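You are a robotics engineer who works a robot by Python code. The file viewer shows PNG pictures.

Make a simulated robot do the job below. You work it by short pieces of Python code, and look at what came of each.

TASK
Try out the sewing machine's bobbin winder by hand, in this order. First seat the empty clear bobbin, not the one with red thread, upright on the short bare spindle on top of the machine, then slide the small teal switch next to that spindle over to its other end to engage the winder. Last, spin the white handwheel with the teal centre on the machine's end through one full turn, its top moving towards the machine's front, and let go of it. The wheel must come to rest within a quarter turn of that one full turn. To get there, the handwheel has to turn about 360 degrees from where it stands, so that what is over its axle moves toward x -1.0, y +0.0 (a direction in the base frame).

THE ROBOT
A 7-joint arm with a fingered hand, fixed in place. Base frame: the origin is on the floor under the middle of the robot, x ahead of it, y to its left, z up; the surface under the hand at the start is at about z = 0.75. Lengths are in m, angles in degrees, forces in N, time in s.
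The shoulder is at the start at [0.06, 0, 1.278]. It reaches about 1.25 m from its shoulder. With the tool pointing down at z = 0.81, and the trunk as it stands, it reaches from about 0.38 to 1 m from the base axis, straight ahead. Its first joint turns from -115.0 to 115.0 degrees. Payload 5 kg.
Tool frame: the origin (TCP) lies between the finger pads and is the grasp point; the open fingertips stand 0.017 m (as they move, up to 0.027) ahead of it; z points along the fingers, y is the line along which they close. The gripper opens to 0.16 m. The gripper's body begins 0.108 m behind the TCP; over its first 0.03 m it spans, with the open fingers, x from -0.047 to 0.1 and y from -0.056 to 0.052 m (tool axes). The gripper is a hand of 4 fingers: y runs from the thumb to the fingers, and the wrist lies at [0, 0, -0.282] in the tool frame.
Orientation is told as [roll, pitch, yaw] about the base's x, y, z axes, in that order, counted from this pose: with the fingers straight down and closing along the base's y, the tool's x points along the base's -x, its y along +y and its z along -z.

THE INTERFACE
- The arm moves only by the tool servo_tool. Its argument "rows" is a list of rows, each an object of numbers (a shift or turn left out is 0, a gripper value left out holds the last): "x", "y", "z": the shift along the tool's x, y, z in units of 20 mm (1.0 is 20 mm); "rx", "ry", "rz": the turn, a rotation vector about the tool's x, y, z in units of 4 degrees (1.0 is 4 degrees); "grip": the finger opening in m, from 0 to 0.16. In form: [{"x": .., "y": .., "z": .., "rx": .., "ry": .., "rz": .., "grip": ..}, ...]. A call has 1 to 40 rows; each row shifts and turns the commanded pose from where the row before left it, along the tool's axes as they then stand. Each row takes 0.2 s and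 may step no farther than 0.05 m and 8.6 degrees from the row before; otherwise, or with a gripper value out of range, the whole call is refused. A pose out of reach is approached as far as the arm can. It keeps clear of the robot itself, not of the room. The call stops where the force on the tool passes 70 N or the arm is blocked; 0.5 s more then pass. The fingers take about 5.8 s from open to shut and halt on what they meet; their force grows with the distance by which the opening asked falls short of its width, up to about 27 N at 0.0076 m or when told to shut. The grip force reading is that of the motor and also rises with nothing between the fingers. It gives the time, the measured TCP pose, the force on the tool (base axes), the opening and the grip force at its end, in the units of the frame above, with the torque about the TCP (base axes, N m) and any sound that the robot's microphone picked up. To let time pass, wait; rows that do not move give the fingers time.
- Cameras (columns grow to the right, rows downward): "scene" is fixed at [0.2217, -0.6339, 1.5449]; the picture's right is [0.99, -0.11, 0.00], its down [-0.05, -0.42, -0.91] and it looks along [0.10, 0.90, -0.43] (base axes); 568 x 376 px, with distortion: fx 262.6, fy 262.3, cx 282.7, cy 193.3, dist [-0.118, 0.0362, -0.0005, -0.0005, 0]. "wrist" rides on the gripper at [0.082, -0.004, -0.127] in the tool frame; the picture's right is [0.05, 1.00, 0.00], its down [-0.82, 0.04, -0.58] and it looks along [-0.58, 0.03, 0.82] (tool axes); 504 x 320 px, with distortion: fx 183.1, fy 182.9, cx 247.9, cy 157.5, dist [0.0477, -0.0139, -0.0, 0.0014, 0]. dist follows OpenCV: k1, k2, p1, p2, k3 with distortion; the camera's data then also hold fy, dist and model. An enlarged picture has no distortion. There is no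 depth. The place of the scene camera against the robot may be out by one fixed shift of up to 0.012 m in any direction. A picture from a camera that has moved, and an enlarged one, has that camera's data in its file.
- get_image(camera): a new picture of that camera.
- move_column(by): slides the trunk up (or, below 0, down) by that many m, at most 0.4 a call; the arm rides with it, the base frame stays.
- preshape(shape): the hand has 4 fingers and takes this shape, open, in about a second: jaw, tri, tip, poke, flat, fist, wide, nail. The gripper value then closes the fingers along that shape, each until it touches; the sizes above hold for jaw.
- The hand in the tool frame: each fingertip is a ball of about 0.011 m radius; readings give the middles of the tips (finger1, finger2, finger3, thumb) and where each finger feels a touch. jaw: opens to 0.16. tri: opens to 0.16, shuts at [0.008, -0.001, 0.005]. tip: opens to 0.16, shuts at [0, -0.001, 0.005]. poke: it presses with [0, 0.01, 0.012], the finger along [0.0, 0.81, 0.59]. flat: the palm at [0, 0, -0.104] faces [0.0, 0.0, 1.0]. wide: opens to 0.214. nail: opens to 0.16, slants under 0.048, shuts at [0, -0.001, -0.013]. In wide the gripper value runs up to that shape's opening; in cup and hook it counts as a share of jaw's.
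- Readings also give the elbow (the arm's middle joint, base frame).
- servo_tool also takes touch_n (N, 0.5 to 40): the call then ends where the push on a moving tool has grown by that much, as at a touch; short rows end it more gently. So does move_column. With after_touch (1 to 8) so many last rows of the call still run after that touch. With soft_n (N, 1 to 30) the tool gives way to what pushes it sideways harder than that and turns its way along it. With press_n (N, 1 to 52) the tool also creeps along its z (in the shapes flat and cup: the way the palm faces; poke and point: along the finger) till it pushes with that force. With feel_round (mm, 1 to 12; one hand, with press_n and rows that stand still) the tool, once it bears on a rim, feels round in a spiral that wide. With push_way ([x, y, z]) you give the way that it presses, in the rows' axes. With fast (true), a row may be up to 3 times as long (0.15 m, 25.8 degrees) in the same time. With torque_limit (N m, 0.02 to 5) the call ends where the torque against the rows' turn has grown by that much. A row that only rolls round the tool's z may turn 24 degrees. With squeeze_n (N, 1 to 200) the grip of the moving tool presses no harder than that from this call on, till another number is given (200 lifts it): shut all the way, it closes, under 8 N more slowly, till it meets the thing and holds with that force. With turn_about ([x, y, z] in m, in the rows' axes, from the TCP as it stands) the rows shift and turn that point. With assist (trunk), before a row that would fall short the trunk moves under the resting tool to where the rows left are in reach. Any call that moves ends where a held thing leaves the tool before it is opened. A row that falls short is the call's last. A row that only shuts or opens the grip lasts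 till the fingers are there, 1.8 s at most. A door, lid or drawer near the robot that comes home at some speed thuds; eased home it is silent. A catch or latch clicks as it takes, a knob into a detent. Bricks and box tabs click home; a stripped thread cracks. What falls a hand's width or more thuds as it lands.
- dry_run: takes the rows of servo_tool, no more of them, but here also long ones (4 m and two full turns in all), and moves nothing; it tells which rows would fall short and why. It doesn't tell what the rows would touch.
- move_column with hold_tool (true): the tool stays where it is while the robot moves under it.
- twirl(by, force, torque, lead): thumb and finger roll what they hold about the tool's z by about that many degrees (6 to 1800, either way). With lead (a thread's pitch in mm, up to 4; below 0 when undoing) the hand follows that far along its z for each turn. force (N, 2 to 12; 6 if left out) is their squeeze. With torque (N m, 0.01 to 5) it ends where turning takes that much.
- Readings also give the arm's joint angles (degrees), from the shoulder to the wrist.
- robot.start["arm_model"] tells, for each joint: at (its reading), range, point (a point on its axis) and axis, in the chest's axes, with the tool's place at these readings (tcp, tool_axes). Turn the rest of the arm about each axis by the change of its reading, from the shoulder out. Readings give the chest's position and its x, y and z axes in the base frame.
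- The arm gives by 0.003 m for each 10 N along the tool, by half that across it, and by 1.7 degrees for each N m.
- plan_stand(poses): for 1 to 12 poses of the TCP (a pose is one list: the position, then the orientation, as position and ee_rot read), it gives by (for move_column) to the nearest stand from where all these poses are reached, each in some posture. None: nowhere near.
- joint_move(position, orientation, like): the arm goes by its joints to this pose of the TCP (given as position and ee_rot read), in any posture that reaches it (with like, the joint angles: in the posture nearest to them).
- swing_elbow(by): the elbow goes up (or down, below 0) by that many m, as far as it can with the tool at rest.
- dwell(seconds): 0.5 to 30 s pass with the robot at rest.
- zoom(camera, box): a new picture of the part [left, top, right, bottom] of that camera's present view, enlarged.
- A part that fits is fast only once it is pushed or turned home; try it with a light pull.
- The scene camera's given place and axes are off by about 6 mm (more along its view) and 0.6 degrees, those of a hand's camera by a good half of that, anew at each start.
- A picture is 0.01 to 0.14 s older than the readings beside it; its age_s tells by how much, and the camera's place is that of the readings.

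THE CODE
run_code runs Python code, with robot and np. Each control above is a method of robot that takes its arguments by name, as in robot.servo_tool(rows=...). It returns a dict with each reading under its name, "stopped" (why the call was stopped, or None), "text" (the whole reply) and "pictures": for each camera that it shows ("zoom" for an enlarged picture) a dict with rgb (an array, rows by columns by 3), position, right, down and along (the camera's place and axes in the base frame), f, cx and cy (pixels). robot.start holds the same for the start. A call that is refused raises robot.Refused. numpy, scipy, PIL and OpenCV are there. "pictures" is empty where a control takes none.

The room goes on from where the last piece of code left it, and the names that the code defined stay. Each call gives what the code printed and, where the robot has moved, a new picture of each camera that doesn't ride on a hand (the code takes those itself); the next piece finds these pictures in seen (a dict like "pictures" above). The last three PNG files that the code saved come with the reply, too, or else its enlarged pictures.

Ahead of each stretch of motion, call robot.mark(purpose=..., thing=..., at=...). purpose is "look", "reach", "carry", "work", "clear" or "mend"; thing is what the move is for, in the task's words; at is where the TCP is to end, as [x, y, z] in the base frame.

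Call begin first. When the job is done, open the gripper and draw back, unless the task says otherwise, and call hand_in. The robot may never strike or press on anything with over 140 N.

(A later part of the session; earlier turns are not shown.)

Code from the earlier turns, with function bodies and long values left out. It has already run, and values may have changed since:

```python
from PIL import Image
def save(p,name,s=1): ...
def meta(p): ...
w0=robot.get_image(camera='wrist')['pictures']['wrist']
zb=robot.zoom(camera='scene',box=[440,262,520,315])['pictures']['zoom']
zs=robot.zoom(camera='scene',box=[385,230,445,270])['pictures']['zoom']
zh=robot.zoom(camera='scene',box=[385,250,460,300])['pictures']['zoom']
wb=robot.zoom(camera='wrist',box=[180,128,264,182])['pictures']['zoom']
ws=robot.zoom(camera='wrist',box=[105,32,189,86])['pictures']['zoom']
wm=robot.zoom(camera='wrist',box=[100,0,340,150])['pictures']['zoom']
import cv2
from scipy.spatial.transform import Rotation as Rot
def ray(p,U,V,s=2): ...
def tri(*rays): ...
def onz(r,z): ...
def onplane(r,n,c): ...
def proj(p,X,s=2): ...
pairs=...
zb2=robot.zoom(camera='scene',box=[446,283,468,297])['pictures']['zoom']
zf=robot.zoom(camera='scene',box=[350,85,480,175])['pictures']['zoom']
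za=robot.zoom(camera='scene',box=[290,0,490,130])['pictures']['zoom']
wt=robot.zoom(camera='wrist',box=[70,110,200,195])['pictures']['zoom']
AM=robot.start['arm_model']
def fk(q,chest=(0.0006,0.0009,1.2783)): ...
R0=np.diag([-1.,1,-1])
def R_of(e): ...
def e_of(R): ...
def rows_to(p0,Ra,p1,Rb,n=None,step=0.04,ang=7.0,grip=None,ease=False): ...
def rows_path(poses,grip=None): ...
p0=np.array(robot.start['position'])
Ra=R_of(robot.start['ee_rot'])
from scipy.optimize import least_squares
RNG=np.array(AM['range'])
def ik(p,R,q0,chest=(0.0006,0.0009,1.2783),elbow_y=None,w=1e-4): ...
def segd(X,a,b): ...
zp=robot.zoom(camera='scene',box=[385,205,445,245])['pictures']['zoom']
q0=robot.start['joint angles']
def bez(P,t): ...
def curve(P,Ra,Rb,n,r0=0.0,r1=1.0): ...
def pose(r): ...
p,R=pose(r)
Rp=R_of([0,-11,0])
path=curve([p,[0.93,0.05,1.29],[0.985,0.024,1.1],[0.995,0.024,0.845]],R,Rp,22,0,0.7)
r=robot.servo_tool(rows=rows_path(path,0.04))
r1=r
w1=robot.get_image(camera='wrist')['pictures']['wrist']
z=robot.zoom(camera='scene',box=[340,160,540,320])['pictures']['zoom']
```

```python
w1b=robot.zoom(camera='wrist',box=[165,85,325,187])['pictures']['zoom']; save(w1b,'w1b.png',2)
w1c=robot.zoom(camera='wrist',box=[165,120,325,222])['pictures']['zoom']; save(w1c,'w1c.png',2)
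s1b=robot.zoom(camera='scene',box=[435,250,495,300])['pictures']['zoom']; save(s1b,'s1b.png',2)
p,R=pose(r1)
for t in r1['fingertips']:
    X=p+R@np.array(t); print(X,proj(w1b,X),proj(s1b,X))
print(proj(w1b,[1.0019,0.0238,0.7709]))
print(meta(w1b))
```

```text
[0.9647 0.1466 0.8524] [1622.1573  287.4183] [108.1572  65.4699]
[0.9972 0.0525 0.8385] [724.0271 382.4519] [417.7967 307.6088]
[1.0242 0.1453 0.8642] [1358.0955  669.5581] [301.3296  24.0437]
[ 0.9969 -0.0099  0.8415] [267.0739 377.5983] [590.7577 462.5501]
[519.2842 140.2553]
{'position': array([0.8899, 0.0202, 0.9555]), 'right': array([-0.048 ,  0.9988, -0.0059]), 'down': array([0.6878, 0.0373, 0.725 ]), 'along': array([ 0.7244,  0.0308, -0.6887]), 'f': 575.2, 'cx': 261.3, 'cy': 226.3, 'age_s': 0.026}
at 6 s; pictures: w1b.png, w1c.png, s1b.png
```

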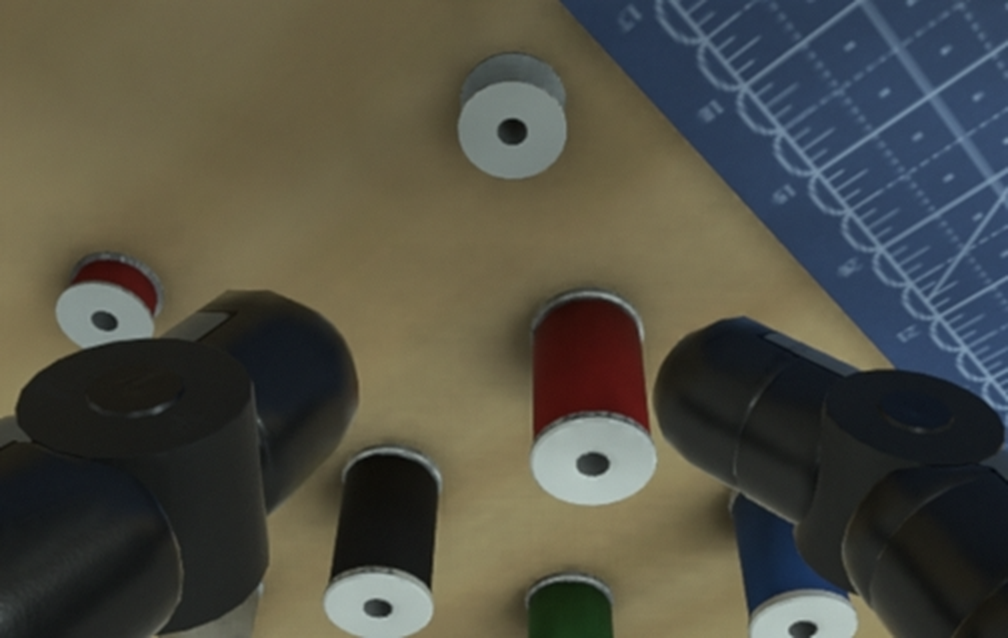

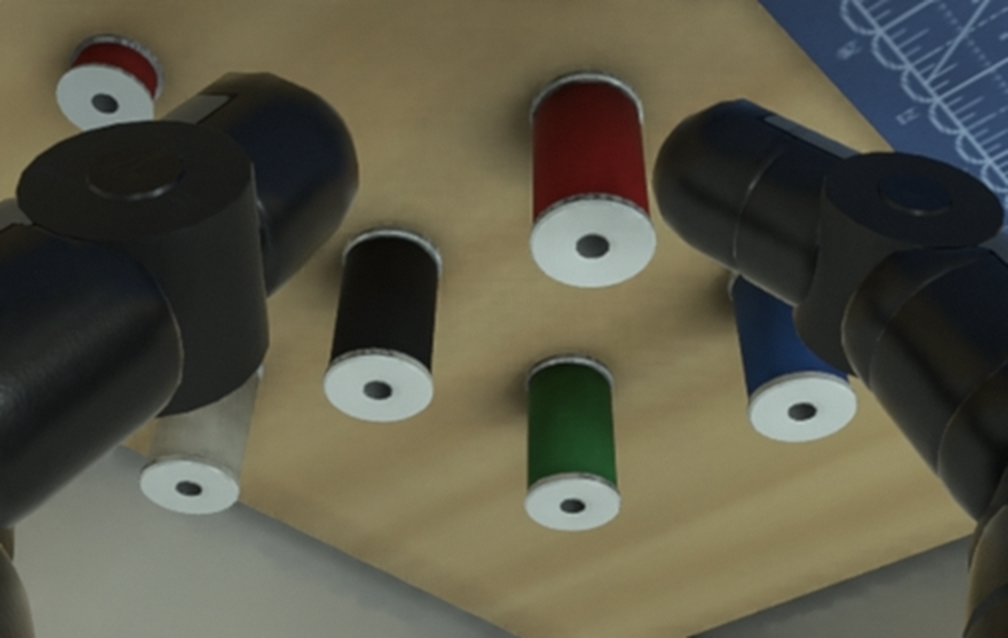

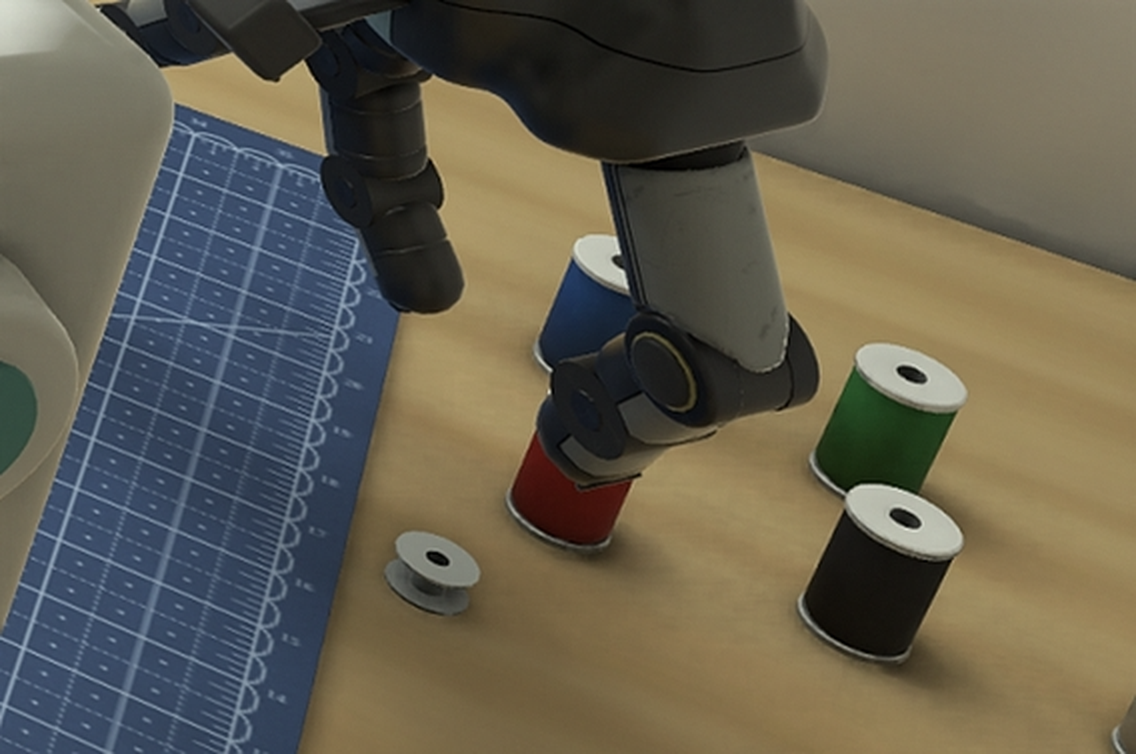

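```python
from scipy import ndimage as ndi
def darkc(p,U,V,rad,s=2):
    g=p['rgb'].astype(float).mean(2); u=(U+.5)/s-.5; v=(V+.5)/s-.5; rad=rad/s
    yy,xx=np.mgrid[:g.shape[0],:g.shape[1]]
    for _ in range(3):
        m=(xx-u)**2+((yy-v)*1.25)**2<rad**2
        hi=np.percentile(g[m],80); lo=np.percentile(g[m],10)
        w=np.clip(((hi+lo)/2+0.2*(hi-lo)-g)/(0.3*(hi-lo)),0,1)*m
        u=(w*xx).sum()/w.sum(); v=(w*yy).sum()/w.sum()
    return ((u+.5)*s-.5,(v+.5)*s-.5)
OBS=[] # (name, cam, pic, U, V, sigma)
for k,(a,b) in pairs.items():
    OBS.append((k,'s',zb,*darkc(zb,*a,20),1.0)); OBS.append((k,'w',wb,*darkc(wb,*b,17),1.0))
OBS+= [('bob','w',w1b,*darkc(w1b,512,131,28),1),('redbob','w',w1b,*darkc(w1b,104,321,22),1),('red','w',w1c,*darkc(w1c,592,246,28),1),('black','w',w1c,*darkc(w1c,378,390,24),1),('green','w',w1c,*darkc(w1c,572,505,22),1),('blue','w',w1c,*darkc(w1c,802,411,24),1),('white','w',w1c,*darkc(w1c,189,488,22),1)]
OBS+= [('sp','s',zs,480,304,2),('sp','w',ws,482,314,1.5),('disc','s',zs,466,360,2),('disc','w',ws,520,301,2),('pin','s',zp,481,279,2),('pin','w',wm,392,386,1.5),('mark','s',zh,602,312,3),('mark','w',ws,251,405,3)]
for o in OBS: print(o[0],o[1],round(o[3],1),round(o[4],1))
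wtf=robot.zoom(camera='wrist',box=[250,122,334,176])['pictures']['zoom']
wtt=robot.zoom(camera='wrist',box=[160,122,244,176])['pictures']['zoom']
def overlay(pic,name,circles=(),pts=(),s=2):
    im=np.array(Image.fromarray(pic['rgb']).resize((pic['rgb'].shape[1]*s,pic['rgb'].shape[0]*s),Image.LANCZOS))
    for c,n,rad in circles:
        c=np.array(c,float)
        if n is None: n=c-pic['position']
        n=np.array(n,float)/np.linalg.norm(n); a=np.cross(n,[0.3,0.5,0.1]);a/=np.linalg.norm(a);b=np.cross(n,a)
        for t in np.linspace(0,2*np.pi,48,endpoint=False):
            q=proj(pic,c+rad*(a*np.cos(t)+b*np.sin(t)),s); cv2.circle(im,(int(round(q[0])),int(round(q[1]))),1,(255,0,0),-1)
    for X in pts:
        q=proj(pic,X,s); cv2.circle(im,(int(round(q[0])),int(round(q[1]))),2,(255,255,0),-1)
    Image.fromarray(im).save(name)
p,R=pose(r1); F2=p+R@np.array(r1['fingertips'][1]); TH=p+R@np.array(r1['fingertips'][3])
for pic,n in ((wtf,'a.png'),(wtt,'b.png'),(s1b,'c.png')): overlay(pic,n,[(F2,None,0.01),(TH,None,0.012)],[F2,TH])
print(proj(wtf,F2),proj(wtt,TH))
```

```text
bob s 237.1 356.2
bob w 490.4 146.0
redbob s 609.1 565.9
redbob w 256.9 255.4
red s 384.3 224.8
red w 539.4 331.2
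black s 654.4 320.4
black w 416.4 442.1
blue s 404.4 92.4
blue w 692.9 460.4
green s 660.2 191.7
green w 554.7 550.5
white s 946.7 439.9
white w 285.8 533.8
bob w 512.0 131.1
redbob w 104.4 320.8
red w 592.5 245.6
black w 377.7 389.9
green w 572.5 505.8
blue w 802.0 411.1
white w 188.7 488.3
sp s 480 304
sp w 482 314
disc s 466 360
disc w 520 301
pin s 481 279
pin w 392 386
mark s 602 312
mark w 251 405
[367.2864 286.4663] [560.9158 277.3405]
at 6 s; pictures: a.png, b.png, c.png
```

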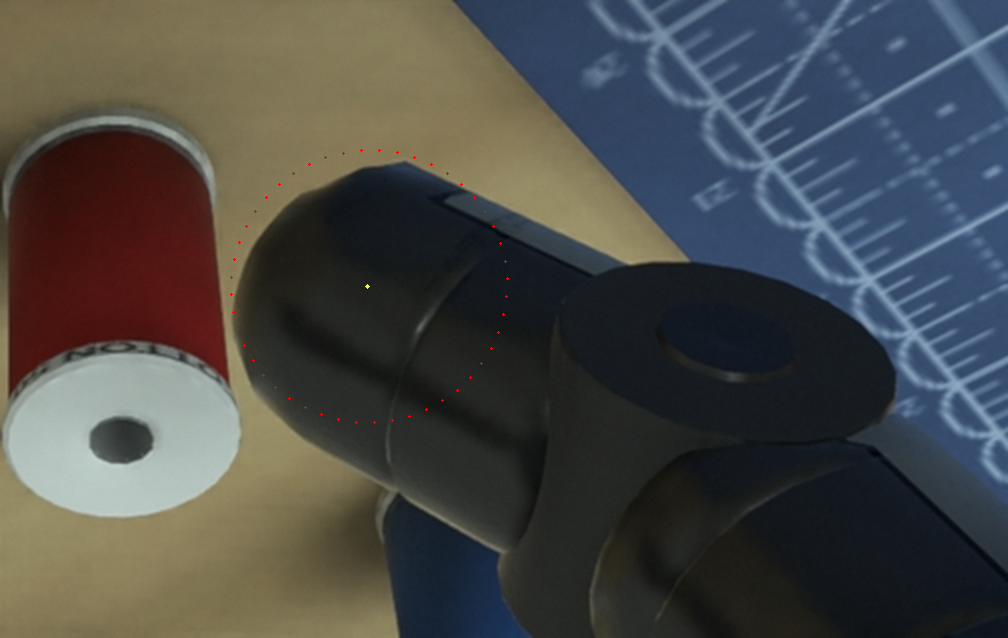

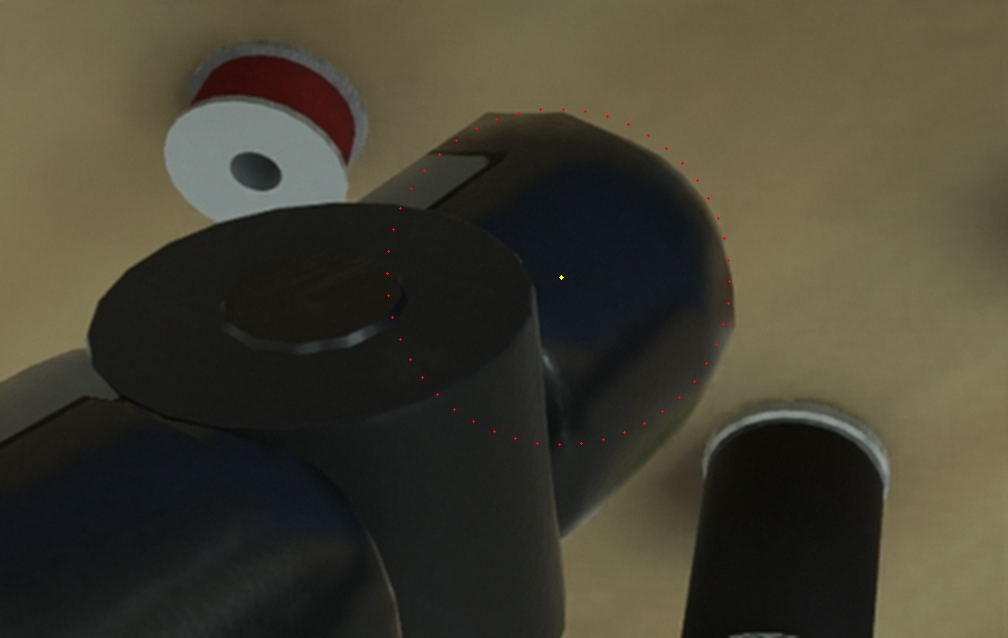

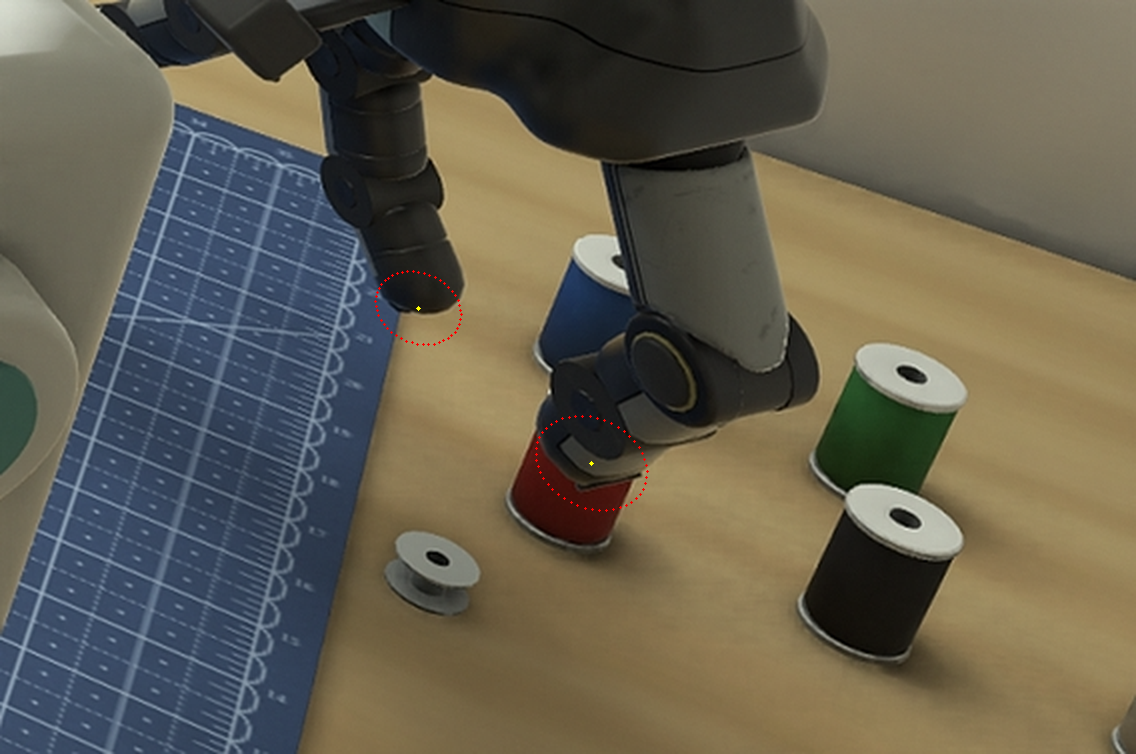

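```python
KNOWN=[(F2,'w',wtf,372,308,6),(TH,'w',wtt,562,296,6),(F2,'s',s1b,421,276,3),(TH,'s',s1b,593,431,4)]
def corr(pic,c):
    B=np.array([pic['right'],pic['down'],pic['along']]).T
    B2=B@Rot.from_rotvec(c[3:6]).as_matrix()
    q=dict(pic); q['position']=np.array(pic['position'])+B@c[:3]; q['right'],q['down'],q['along']=B2.T
    return q
def BA():
    names=sorted({o[0] for o in OBS})
    views=sorted({tuple(np.round(o[2]['position'],4)) for o in OBS if o[1]=='w'})
    X0=[tri(*[ray(o[2],o[3],o[4]) for o in OBS if o[0]==n])[0] for n in names]
    nv=len(views)
    def f(x):
        C={'s':x[:6],'w':x[6:12]}; V=x[12:12+6*nv].reshape(-1,6); X=dict(zip(names,x[12+6*nv:].reshape(-1,3))); r=[]
        for n,c,pic,U,Vv,s in OBS:
            cc=C[c]+(V[views.index(tuple(np.round(pic['position'],4)))] if c=='w' else 0)
            r+=list((proj(corr(pic,cc),X[n])-[U,Vv])/s)
        for P,c,pic,U,Vv,s in KNOWN: r+=list((proj(corr(pic,C[c]),P)-[U,Vv])/s)
        r+=list(x[:3]/0.008)+list(x[3:6]/np.radians(0.5))+list(x[6:9]/0.0025)+list(x[9:12]/np.radians(0.3))
        r+=list((V[:,:3]/0.0004).ravel())+list((V[:,3:]/np.radians(0.07)).ravel())
        zs_=[X[k][2] for k in('red','black','blue','green','white')]; r+=list((np.array(zs_)-np.mean(zs_))/0.0002)+[(X['bob'][2]-X['redbob'][2])/0.0002]
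        return np.array(r)
    s=least_squares(f,np.r_[np.zeros(12+6*nv),np.ravel(X0)],x_scale=1e-3)
    cov=np.linalg.inv(s.jac.T@s.jac); sd=np.sqrt(np.diag(cov))
    print('cost',2*s.cost,len(s.fun)-len(s.x)); print('scene',s.x[:3],np.degrees(s.x[3:6])); print('wrist',s.x[6:9],np.degrees(s.x[9:12]),sd[6:9])
    X=dict(zip(names,s.x[12+6*nv:].reshape(-1,3)))
    for n,e in zip(names,sd[12+6*nv:].reshape(-1,3)): print(n,X[n],e)
    return {'s':s.x[:6],'w':s.x[6:12]},X
CAL,PT=BA()
c=corr(w1b,CAL['w'])
for q in [(458,130),(567,130),(512,179),(512,81)]:
    X=onz(ray(c,*q),PT['bob'][2]); print(np.linalg.norm(X-PT['bob']))
for h in (0.010,0.011,0.012): print(h,proj(c,PT['bob']+[-0.0103,0,-h]),proj(corr(zb2,CAL['s']),PT['bob']-[0,0,h])-proj(corr(zb2,CAL['s']),PT['bob']))
```

```text
cost 6.60007415078082 39
scene [0.0001 0.0076 0.0018] [-0.1685 -0.0263 -0.1333]
wrist [-0.0002 -0.0011  0.0006] [ 0.1797 -0.0111 -0.0468] [0.0004 0.0004 0.001 ]
black [ 1.1134 -0.0048  0.7923] [0.001  0.0007 0.0009]
blue [1.1162 0.0976 0.7923] [0.001  0.0007 0.001 ]
bob [1.0038 0.0221 0.761 ] [0.0008 0.0006 0.001 ]
disc [ 0.6726 -0.0591  1.0547] [0.0008 0.001  0.0016]
green [1.1632 0.0456 0.7923] [0.0011 0.0008 0.001 ]
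mark [ 0.6954 -0.1229  1.0229] [0.001  0.0012 0.0016]
pin [0.7131 0.0272 1.105 ] [0.0009 0.0008 0.0017]
red [1.0608 0.0416 0.7923] [0.0009 0.0006 0.0009]
redbob [ 1.0545 -0.0645  0.7611] [0.0009 0.0006 0.001 ]
sp [ 0.6727 -0.0593  1.0668] [0.0008 0.001  0.0016]
white [ 1.1604 -0.0568  0.7923] [0.0011 0.0008 0.001 ]
0.010120752339741485
0.010368251671051371
0.010801899218569949
0.009827126287603474
0.01 [514.878   52.1413] [-22.3556  54.214 ]
0.011 [514.9395  49.5774] [-24.5806  59.6099]
0.012 [515.0006  47.0299] [-26.8038  65.0013]
at 6 s; pictures: none, as the robot has not moved
```

```python
c=corr(w1b,CAL['w'])
print('mat edge',onz(ray(c,560,0),0.752),onz(ray(c,890,365),0.752))
Rp=R_of([0,-12,-20])
B=PT['bob']
mid=np.array([0.0001,-0.0007,0.005])
tgt=np.array([B[0],B[1],0.7615])-Rp@mid
print(tgt)
p,R=pose(r1)
path=curve([p,[tgt[0],tgt[1],0.82],[tgt[0],tgt[1],0.80],tgt+[0,0,0.007]],R,Rp,7,0,0.7)
rows=rows_path(path,0.032)
print(robot.dry_run(rows=rows+rows_to(path[-1][0],Rp,tgt-[0,0,0.003],Rp))['text'])
robot.mark(purpose='reach',thing='empty clear bobbin',at=[float(v) for v in tgt])
r=robot.servo_tool(rows=rows); print(r['text']); r2=r
w2=robot.zoom(camera='wrist',box=[185,100,305,176])['pictures']['zoom']; save(w2,'w2.png',2)
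s2=robot.zoom(camera='scene',box=[435,265,485,300])['pictures']['zoom']; save(s2,'s2.png',2)
z=robot.zoom(camera='scene',box=[340,160,540,320])['pictures']['zoom']; save(z,'z.png',2)
print(proj(corr(w2,CAL['w']),B))
```

```text
mat edge [0.9827 0.0298 0.752 ] [1.0664 0.1135 0.752 ]
[1.0032 0.0231 0.7664]
every row is in reach
fingertips at the last pose, as now bent (base frame): [[1.014, 0.15, 0.77], [1.014, 0.051, 0.758], [1.069, 0.13, 0.782], [0.992, -0.008, 0.76]]
t: 7.7
position: [1.0022, 0.0244, 0.7737]
ee_rot: [0.0, -12.1, -19.8]
contact_force: [-0.1, 0.6, 0.0]
wrist_torque: [0.02, -0.01, -0.01]
finger_gap: 0.0322
gripper_force: 0.0
shape: tip
fingertips: [[0.0303, 0.1217, -0.0113], [0.0002, 0.0262, 0.0062], [-0.0296, 0.1241, -0.015], [0.0003, -0.0282, 0.0047]]
joint angles: [-2.6, 82.3, 0.7, 46.1, -8.2, 40.7, -62.0]
elbow: [0.5601, 0.0213, 1.3006]
joints allow a turn about the tool's z of: [260.0, -120.0]
trunk travel left (down, up): [-0.633, 0.357]
chest position: [0.0006, 0.0008, 1.2783]
chest axes: [[1.0, 0.0, -0.0001], [0.0, 1.0, 0.0], [0.0001, 0.0, 1.0]]
[514.313  365.1838]
at 8 s; pictures: scene, w2.png, s2.png, z.png
```

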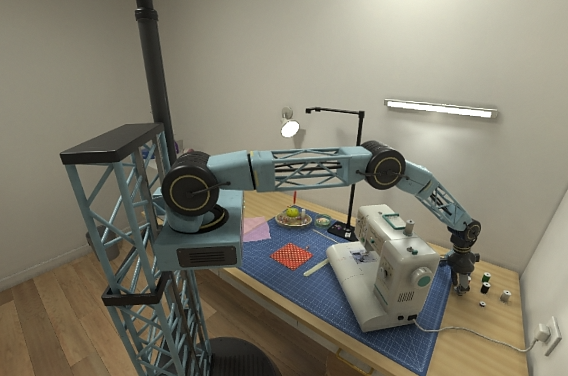

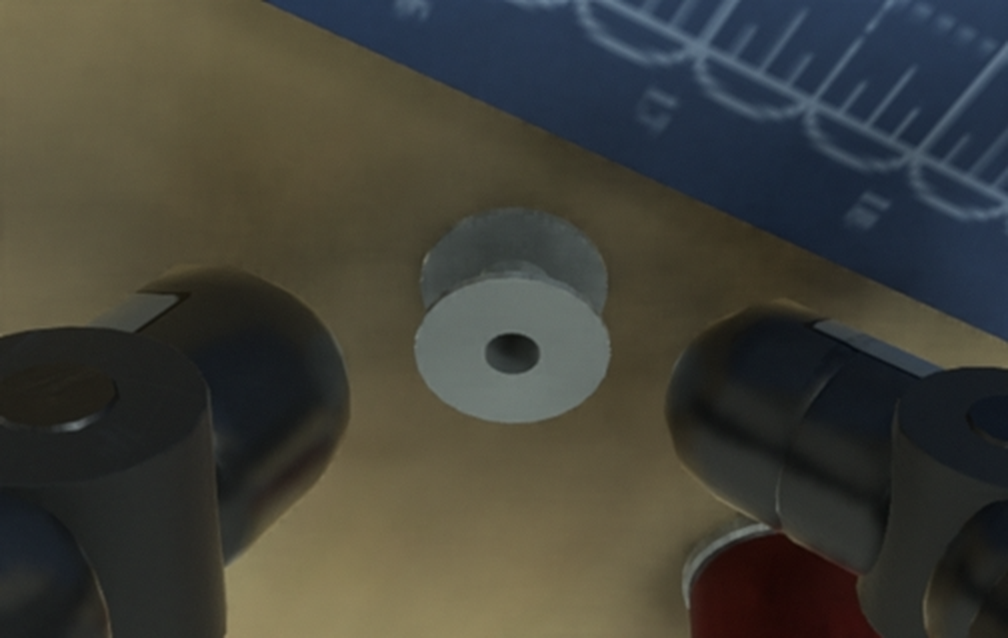

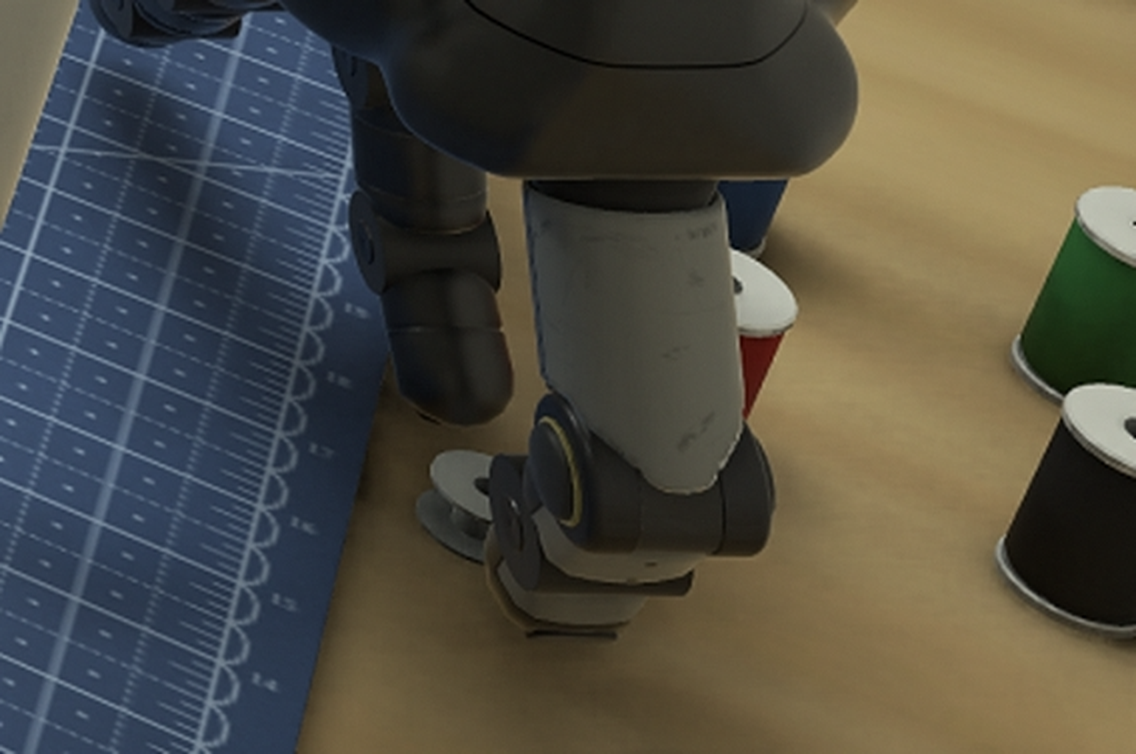

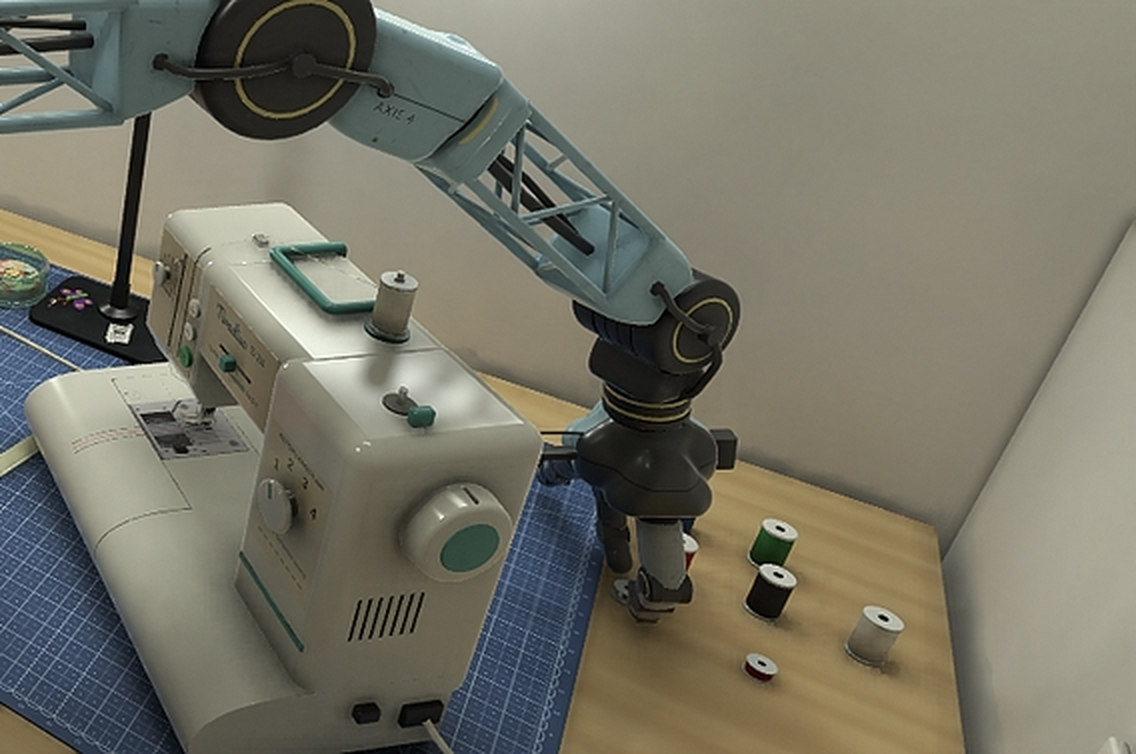

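```python
c=corr(w2,CAL['w']); p,R=pose(r2)
for zz in (0.760,0.761,0.762):
    X=onz(ray(c,512.5,353),zz); L=onz(ray(c,414.5,351),zz); Rr=onz(ray(c,610.5,351),zz)
    print(zz,X,np.linalg.norm(L-Rr),R.T@(X-p))
c1=corr(w1b,CAL['w']); print(np.linalg.norm(onz(ray(c1,458,130),0.761)-onz(ray(c1,566.8,130),0.761)))
print(tri(ray(c,512.5,353),ray(c1,512,131.1)))
F2b=p+R@np.array(r2['fingertips'][1]); THb=p+R@np.array(r2['fingertips'][3])
overlay(c,'a.png',[(F2b,None,0.01),(THb,None,0.012),(B,[0,0,1],0.01025),(B-[0,0,0.011],[0,0,1],0.01025)],[F2b,THb,B])
overlay(corr(s2,CAL['s']),'b.png',[(F2b,None,0.01),(THb,None,0.012),(B,[0,0,1],0.01025)],[F2b,THb,B])
print(R.T@(w2['position']-p),R.T@w2['along'],R.T@w2['right'])
p1_,R1_=pose(r1);print(R1_.T@(w1b['position']-p1_),R1_.T@w1b['along'],R1_.T@w1b['right'])
```

```text
0.76 [1.003  0.0221 0.76  ] 0.020511746985434638 [ 0.0014 -0.0018  0.0137]
0.761 [1.0021 0.0224 0.761 ] 0.020340407498071606 [ 0.0021 -0.0019  0.0125]
0.762 [1.0013 0.0227 0.762 ] 0.020169068010708616 [ 0.0027 -0.0019  0.0114]
0.020454114795398378
(array([1.0055, 0.0218, 0.7579]), [0.0006, 0.0006])
[ 0.0824 -0.0041 -0.1273] [-0.5759  0.0301  0.817 ] [0.0544 0.9985 0.0013]
[ 0.0828 -0.0029 -0.1291] [-0.5767  0.0317  0.8164] [ 0.0534  0.9985 -0.0011]
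at 8 s; pictures: a.png, b.png
```

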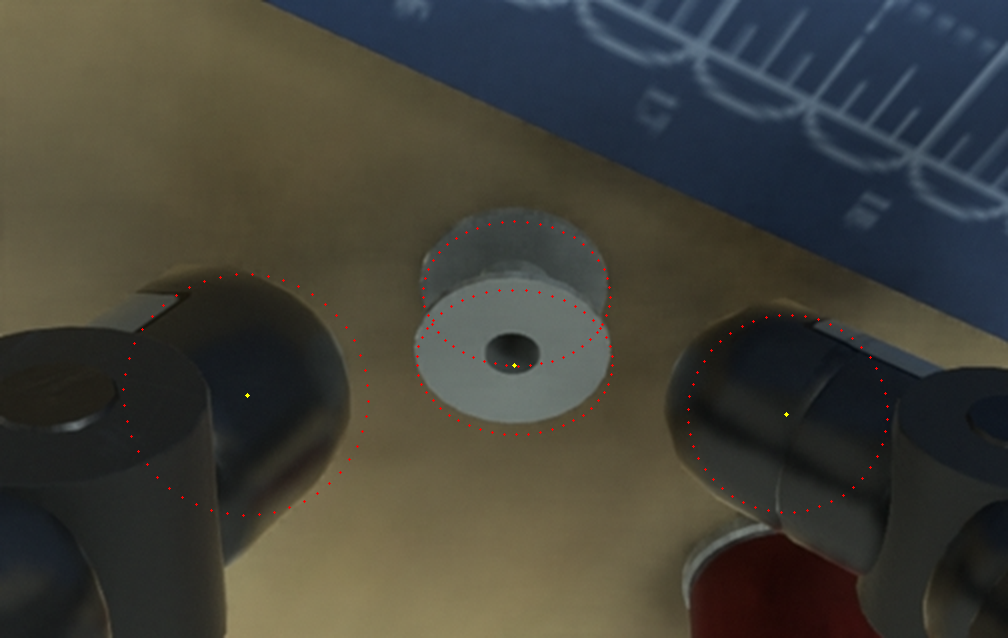

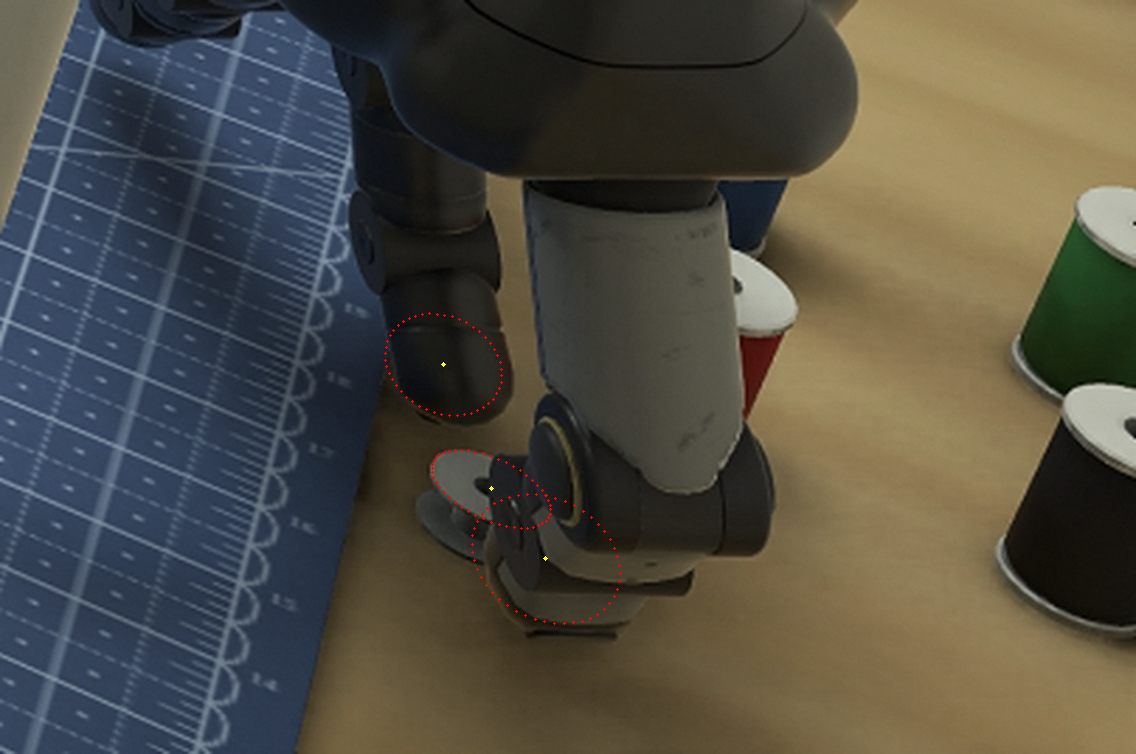

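```python
def wrows(R,d,n,grip=None):
    v=R.T@np.array(d,float)/n/0.02
    rows=[dict(x=float(v[0]),y=float(v[1]),z=float(v[2])) for _ in range(n)]
    if grip is not None:
        for q in rows:q['grip']=grip
    return rows
rows=wrows(Rp,[0,0,-0.003],1)+wrows(Rp,[0,0,-0.007],7)
r=robot.servo_tool(rows=rows,touch_n=2.0); print(r['text']); r3=r
w3=robot.zoom(camera='wrist',box=[185,100,305,176])['pictures']['zoom']; save(w3,'w3.png',2)
s3=robot.zoom(camera='scene',box=[435,265,485,300])['pictures']['zoom']; save(s3,'s3.png',2)
```

```text
t: 8.8
position: [1.0039, 0.0237, 0.77]
ee_rot: [0.0, -12.1, -19.8]
contact_force: [0.1, 1.0, 0.8]
wrist_torque: [-0.02, 0.01, -0.04]
finger_gap: 0.0322
gripper_force: 0.1
shape: tip
fingertips: [[0.0303, 0.1217, -0.0113], [0.0002, 0.0262, 0.0062], [-0.0299, 0.1251, -0.0161], [0.0003, -0.0282, 0.0047]]
touch: [-, -, -, [0.009, -0.0316, 0.0187]]
joint angles: [-2.5, 82.7, 0.7, 45.7, -8.2, 40.7, -62.1]
elbow: [0.5609, 0.0231, 1.2966]
joints allow a turn about the tool's z of: [260.0, -120.0]
trunk travel left (down, up): [-0.633, 0.357]
chest position: [0.0007, 0.0009, 1.2783]
chest axes: [[1.0, 0.0, -0.0001], [0.0, 1.0, -0.0001], [0.0001, 0.0001, 1.0]]
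stopped in row 3: the force on the tool changed by as much as was asked; the commanded pose now lies on the row's line, as far along as the tool got
at 9 s; pictures: scene, w3.png, s3.png
```

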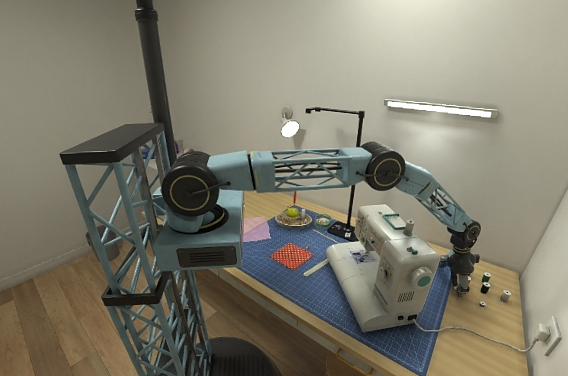

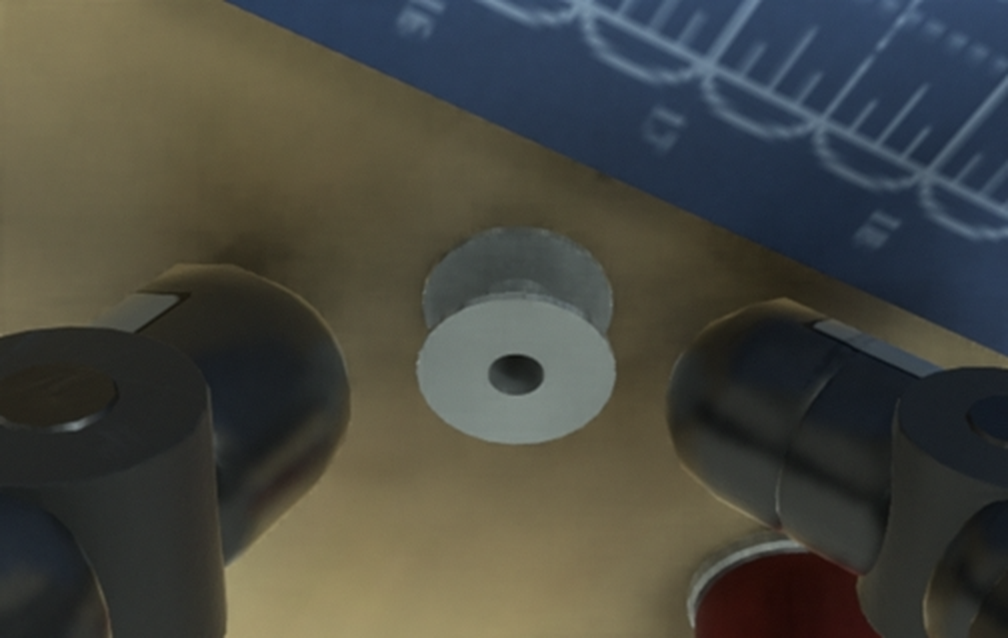

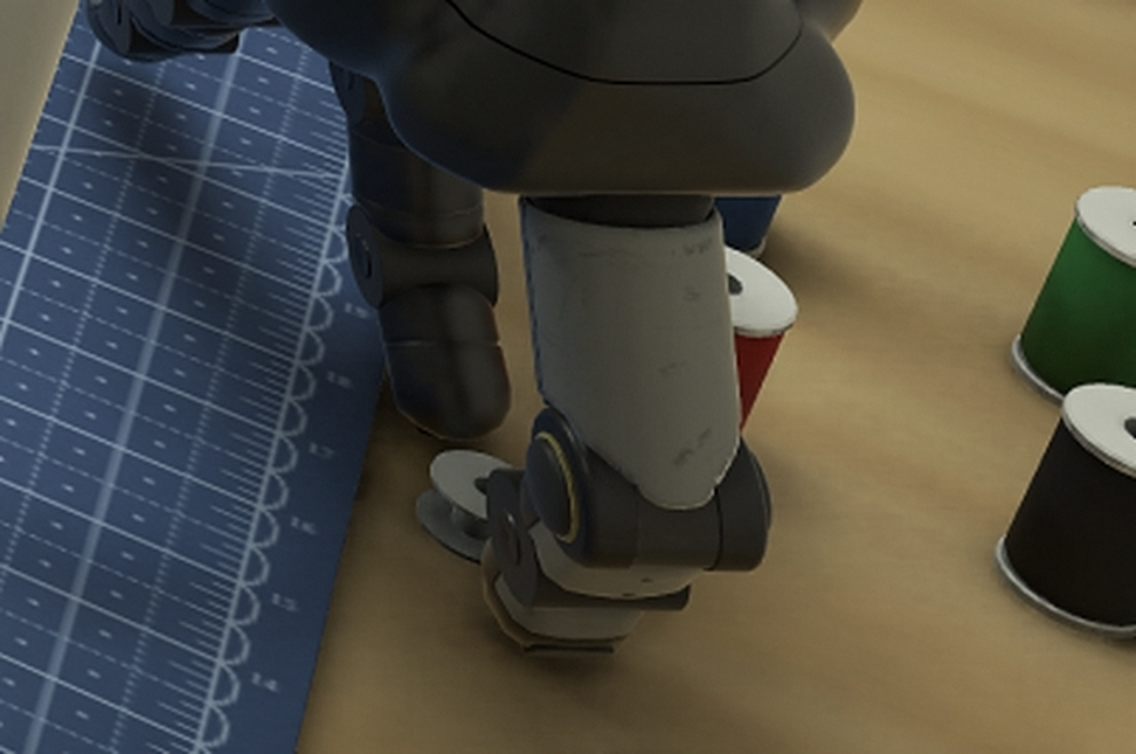

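```python
r=robot.servo_tool(rows=[{'grip':0.0}],squeeze_n=5); print(r['text']); r4=r
w4=robot.zoom(camera='wrist',box=[185,100,305,176])['pictures']['zoom']; save(w4,'w4.png',2)
s4=robot.zoom(camera='scene',box=[435,265,485,300])['pictures']['zoom']; save(s4,'s4.png',2)
```

```text
t: 10.3
position: [1.0038, 0.0237, 0.7699]
ee_rot: [0.0, -12.1, -19.8]
contact_force: [1.1, -0.1, -0.3]
mean force: [-0.1, -0.08, 0.55]
wrist_torque: [-0.02, 0.01, 0.0]
finger_gap: 0.0177
gripper_force: 4.5
shape: tip
fingertips: [[0.0301, 0.1123, -0.0042], [-0.0001, 0.0176, 0.0056], [-0.0301, 0.1139, -0.006], [0.001, -0.0209, 0.004]]
touch: [-, [0.002, 0.0089, 0.0073], -, [0.0016, -0.0123, 0.0087]]
joint angles: [-2.5, 82.7, 0.7, 45.7, -8.2, 40.7, -62.1]
elbow: [0.5609, 0.0231, 1.2966]
joints allow a turn about the tool's z of: [260.0, -120.0]
trunk travel left (down, up): [-0.633, 0.357]
chest position: [0.0007, 0.0009, 1.2783]
chest axes: [[1.0, 0.0, -0.0001], [0.0, 1.0, -0.0001], [0.0001, 0.0001, 1.0]]
at 10 s; pictures: scene, w4.png, s4.png
```

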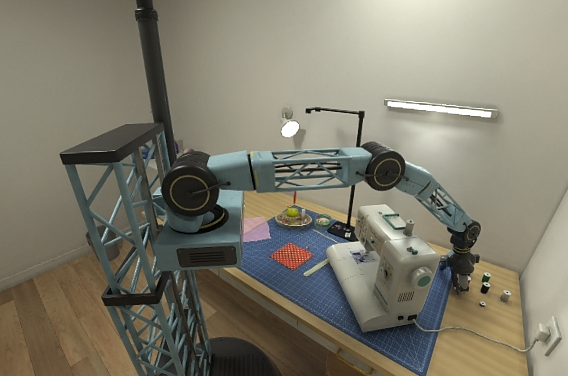

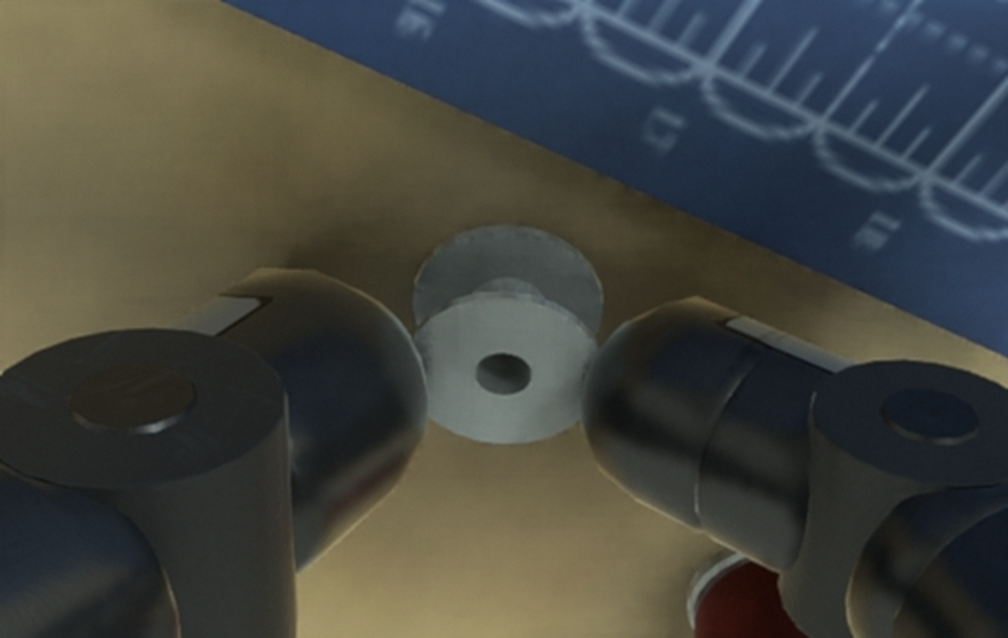

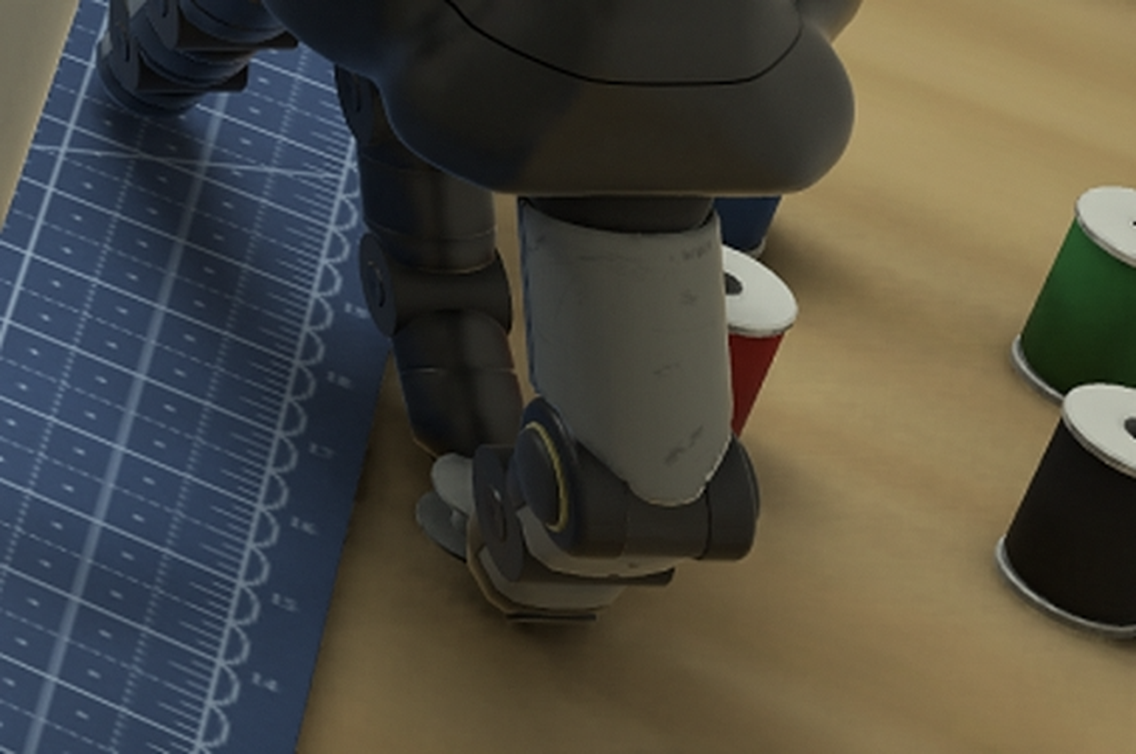

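```python
robot.mark(purpose='carry',thing='empty clear bobbin',at=[0.673,-0.059,1.075])
r=robot.servo_tool(rows=wrows(Rp,[0,0,0.004],1)+wrows(Rp,[0,0,0.012],2)); print(r['text']); r5=r
w5=robot.zoom(camera='wrist',box=[185,100,305,176])['pictures']['zoom']; save(w5,'w5.png',2)
s5=robot.zoom(camera='scene',box=[435,265,485,300])['pictures']['zoom']; save(s5,'s5.png',2)
```

```text
t: 11.4
position: [1.0015, 0.024, 0.7862]
ee_rot: [0.1, -12.1, -19.8]
contact_force: [0.4, 0.8, -0.8]
wrist_torque: [-0.01, -0.01, 0.0]
finger_gap: 0.0062
gripper_force: 0.1
shape: tip
fingertips: [[0.0298, 0.1217, -0.0107], [0.0007, 0.0128, 0.0064], [-0.0295, 0.1215, -0.0124], [0.0, -0.0169, 0.0036]]
joint angles: [-2.5, 80.8, 0.8, 47.8, -8.2, 40.5, -62.0]
elbow: [0.5577, 0.021, 1.316]
joints allow a turn about the tool's z of: [260.0, -130.0]
trunk travel left (down, up): [-0.633, 0.357]
chest position: [0.0005, 0.0009, 1.2783]
chest axes: [[1.0, 0.0, 0.0], [0.0, 1.0, -0.0001], [0.0, 0.0001, 1.0]]
stopped in row 3: the held thing left the tool; the commanded pose is now the measured one
at 11 s; pictures: scene, w5.png, s5.png
```

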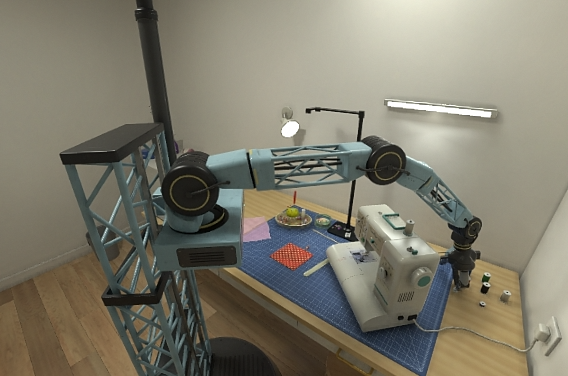

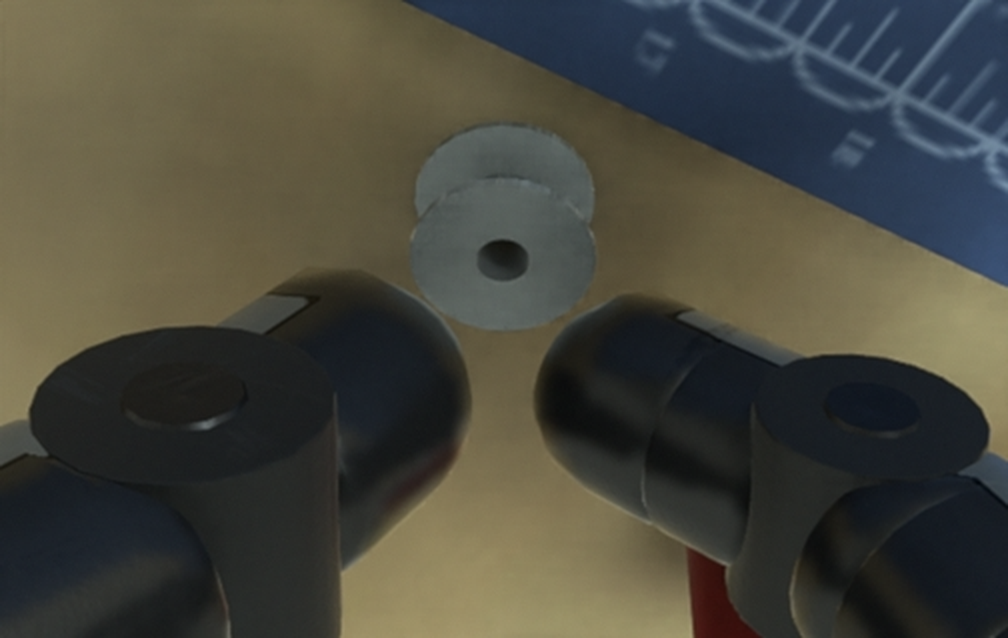

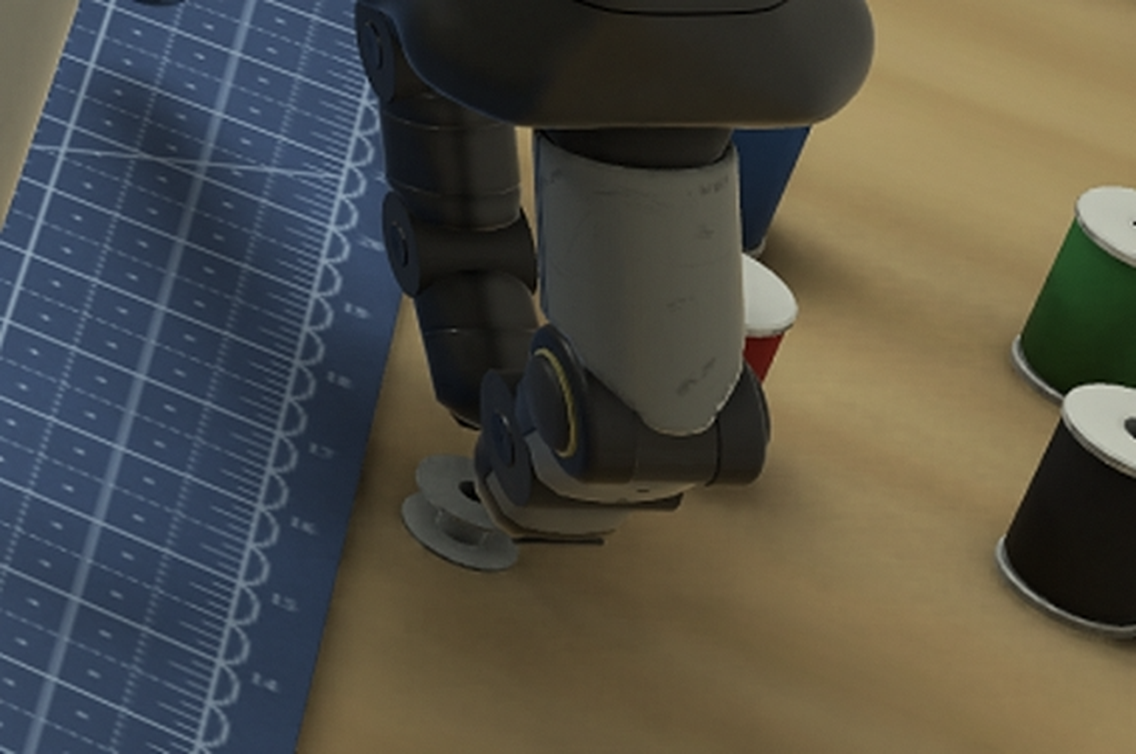

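```python
robot.mark(purpose='mend',thing='empty clear bobbin',at=[1.002,0.022,0.76])
r=robot.preshape(shape='nail'); print(r['text']); r6=r
w6=robot.get_image(camera='wrist')['pictures']['wrist']; save(w6,'w6.png',2)
s6=robot.zoom(camera='scene',box=[425,255,505,315])['pictures']['zoom']; save(s6,'s6.png',2)
```

```text
t: 12.3
position: [1.0018, 0.024, 0.786]
ee_rot: [0.0, -12.1, -19.8]
contact_force: [-0.3, -0.9, 1.5]
wrist_torque: [0.03, 0.03, 0.02]
finger_gap: 0.1595
gripper_force: 0.0
shape: nail
fingertips: [[0.0302, 0.122, -0.0132], [-0.0004, 0.0882, 0.0069], [-0.0296, 0.1236, -0.0148], [0.0003, -0.0867, 0.0056]]
joint angles: [-2.5, 80.8, 0.8, 47.7, -8.2, 40.6, -62.0]
elbow: [0.5577, 0.021, 1.316]
trunk travel left (down, up): [-0.633, 0.357]
chest position: [0.0007, 0.0009, 1.2783]
chest axes: [[1.0, 0.0, -0.0002], [0.0, 1.0, -0.0001], [0.0002, 0.0001, 1.0]]
at 12 s; pictures: scene, w6.png, s6.png
```

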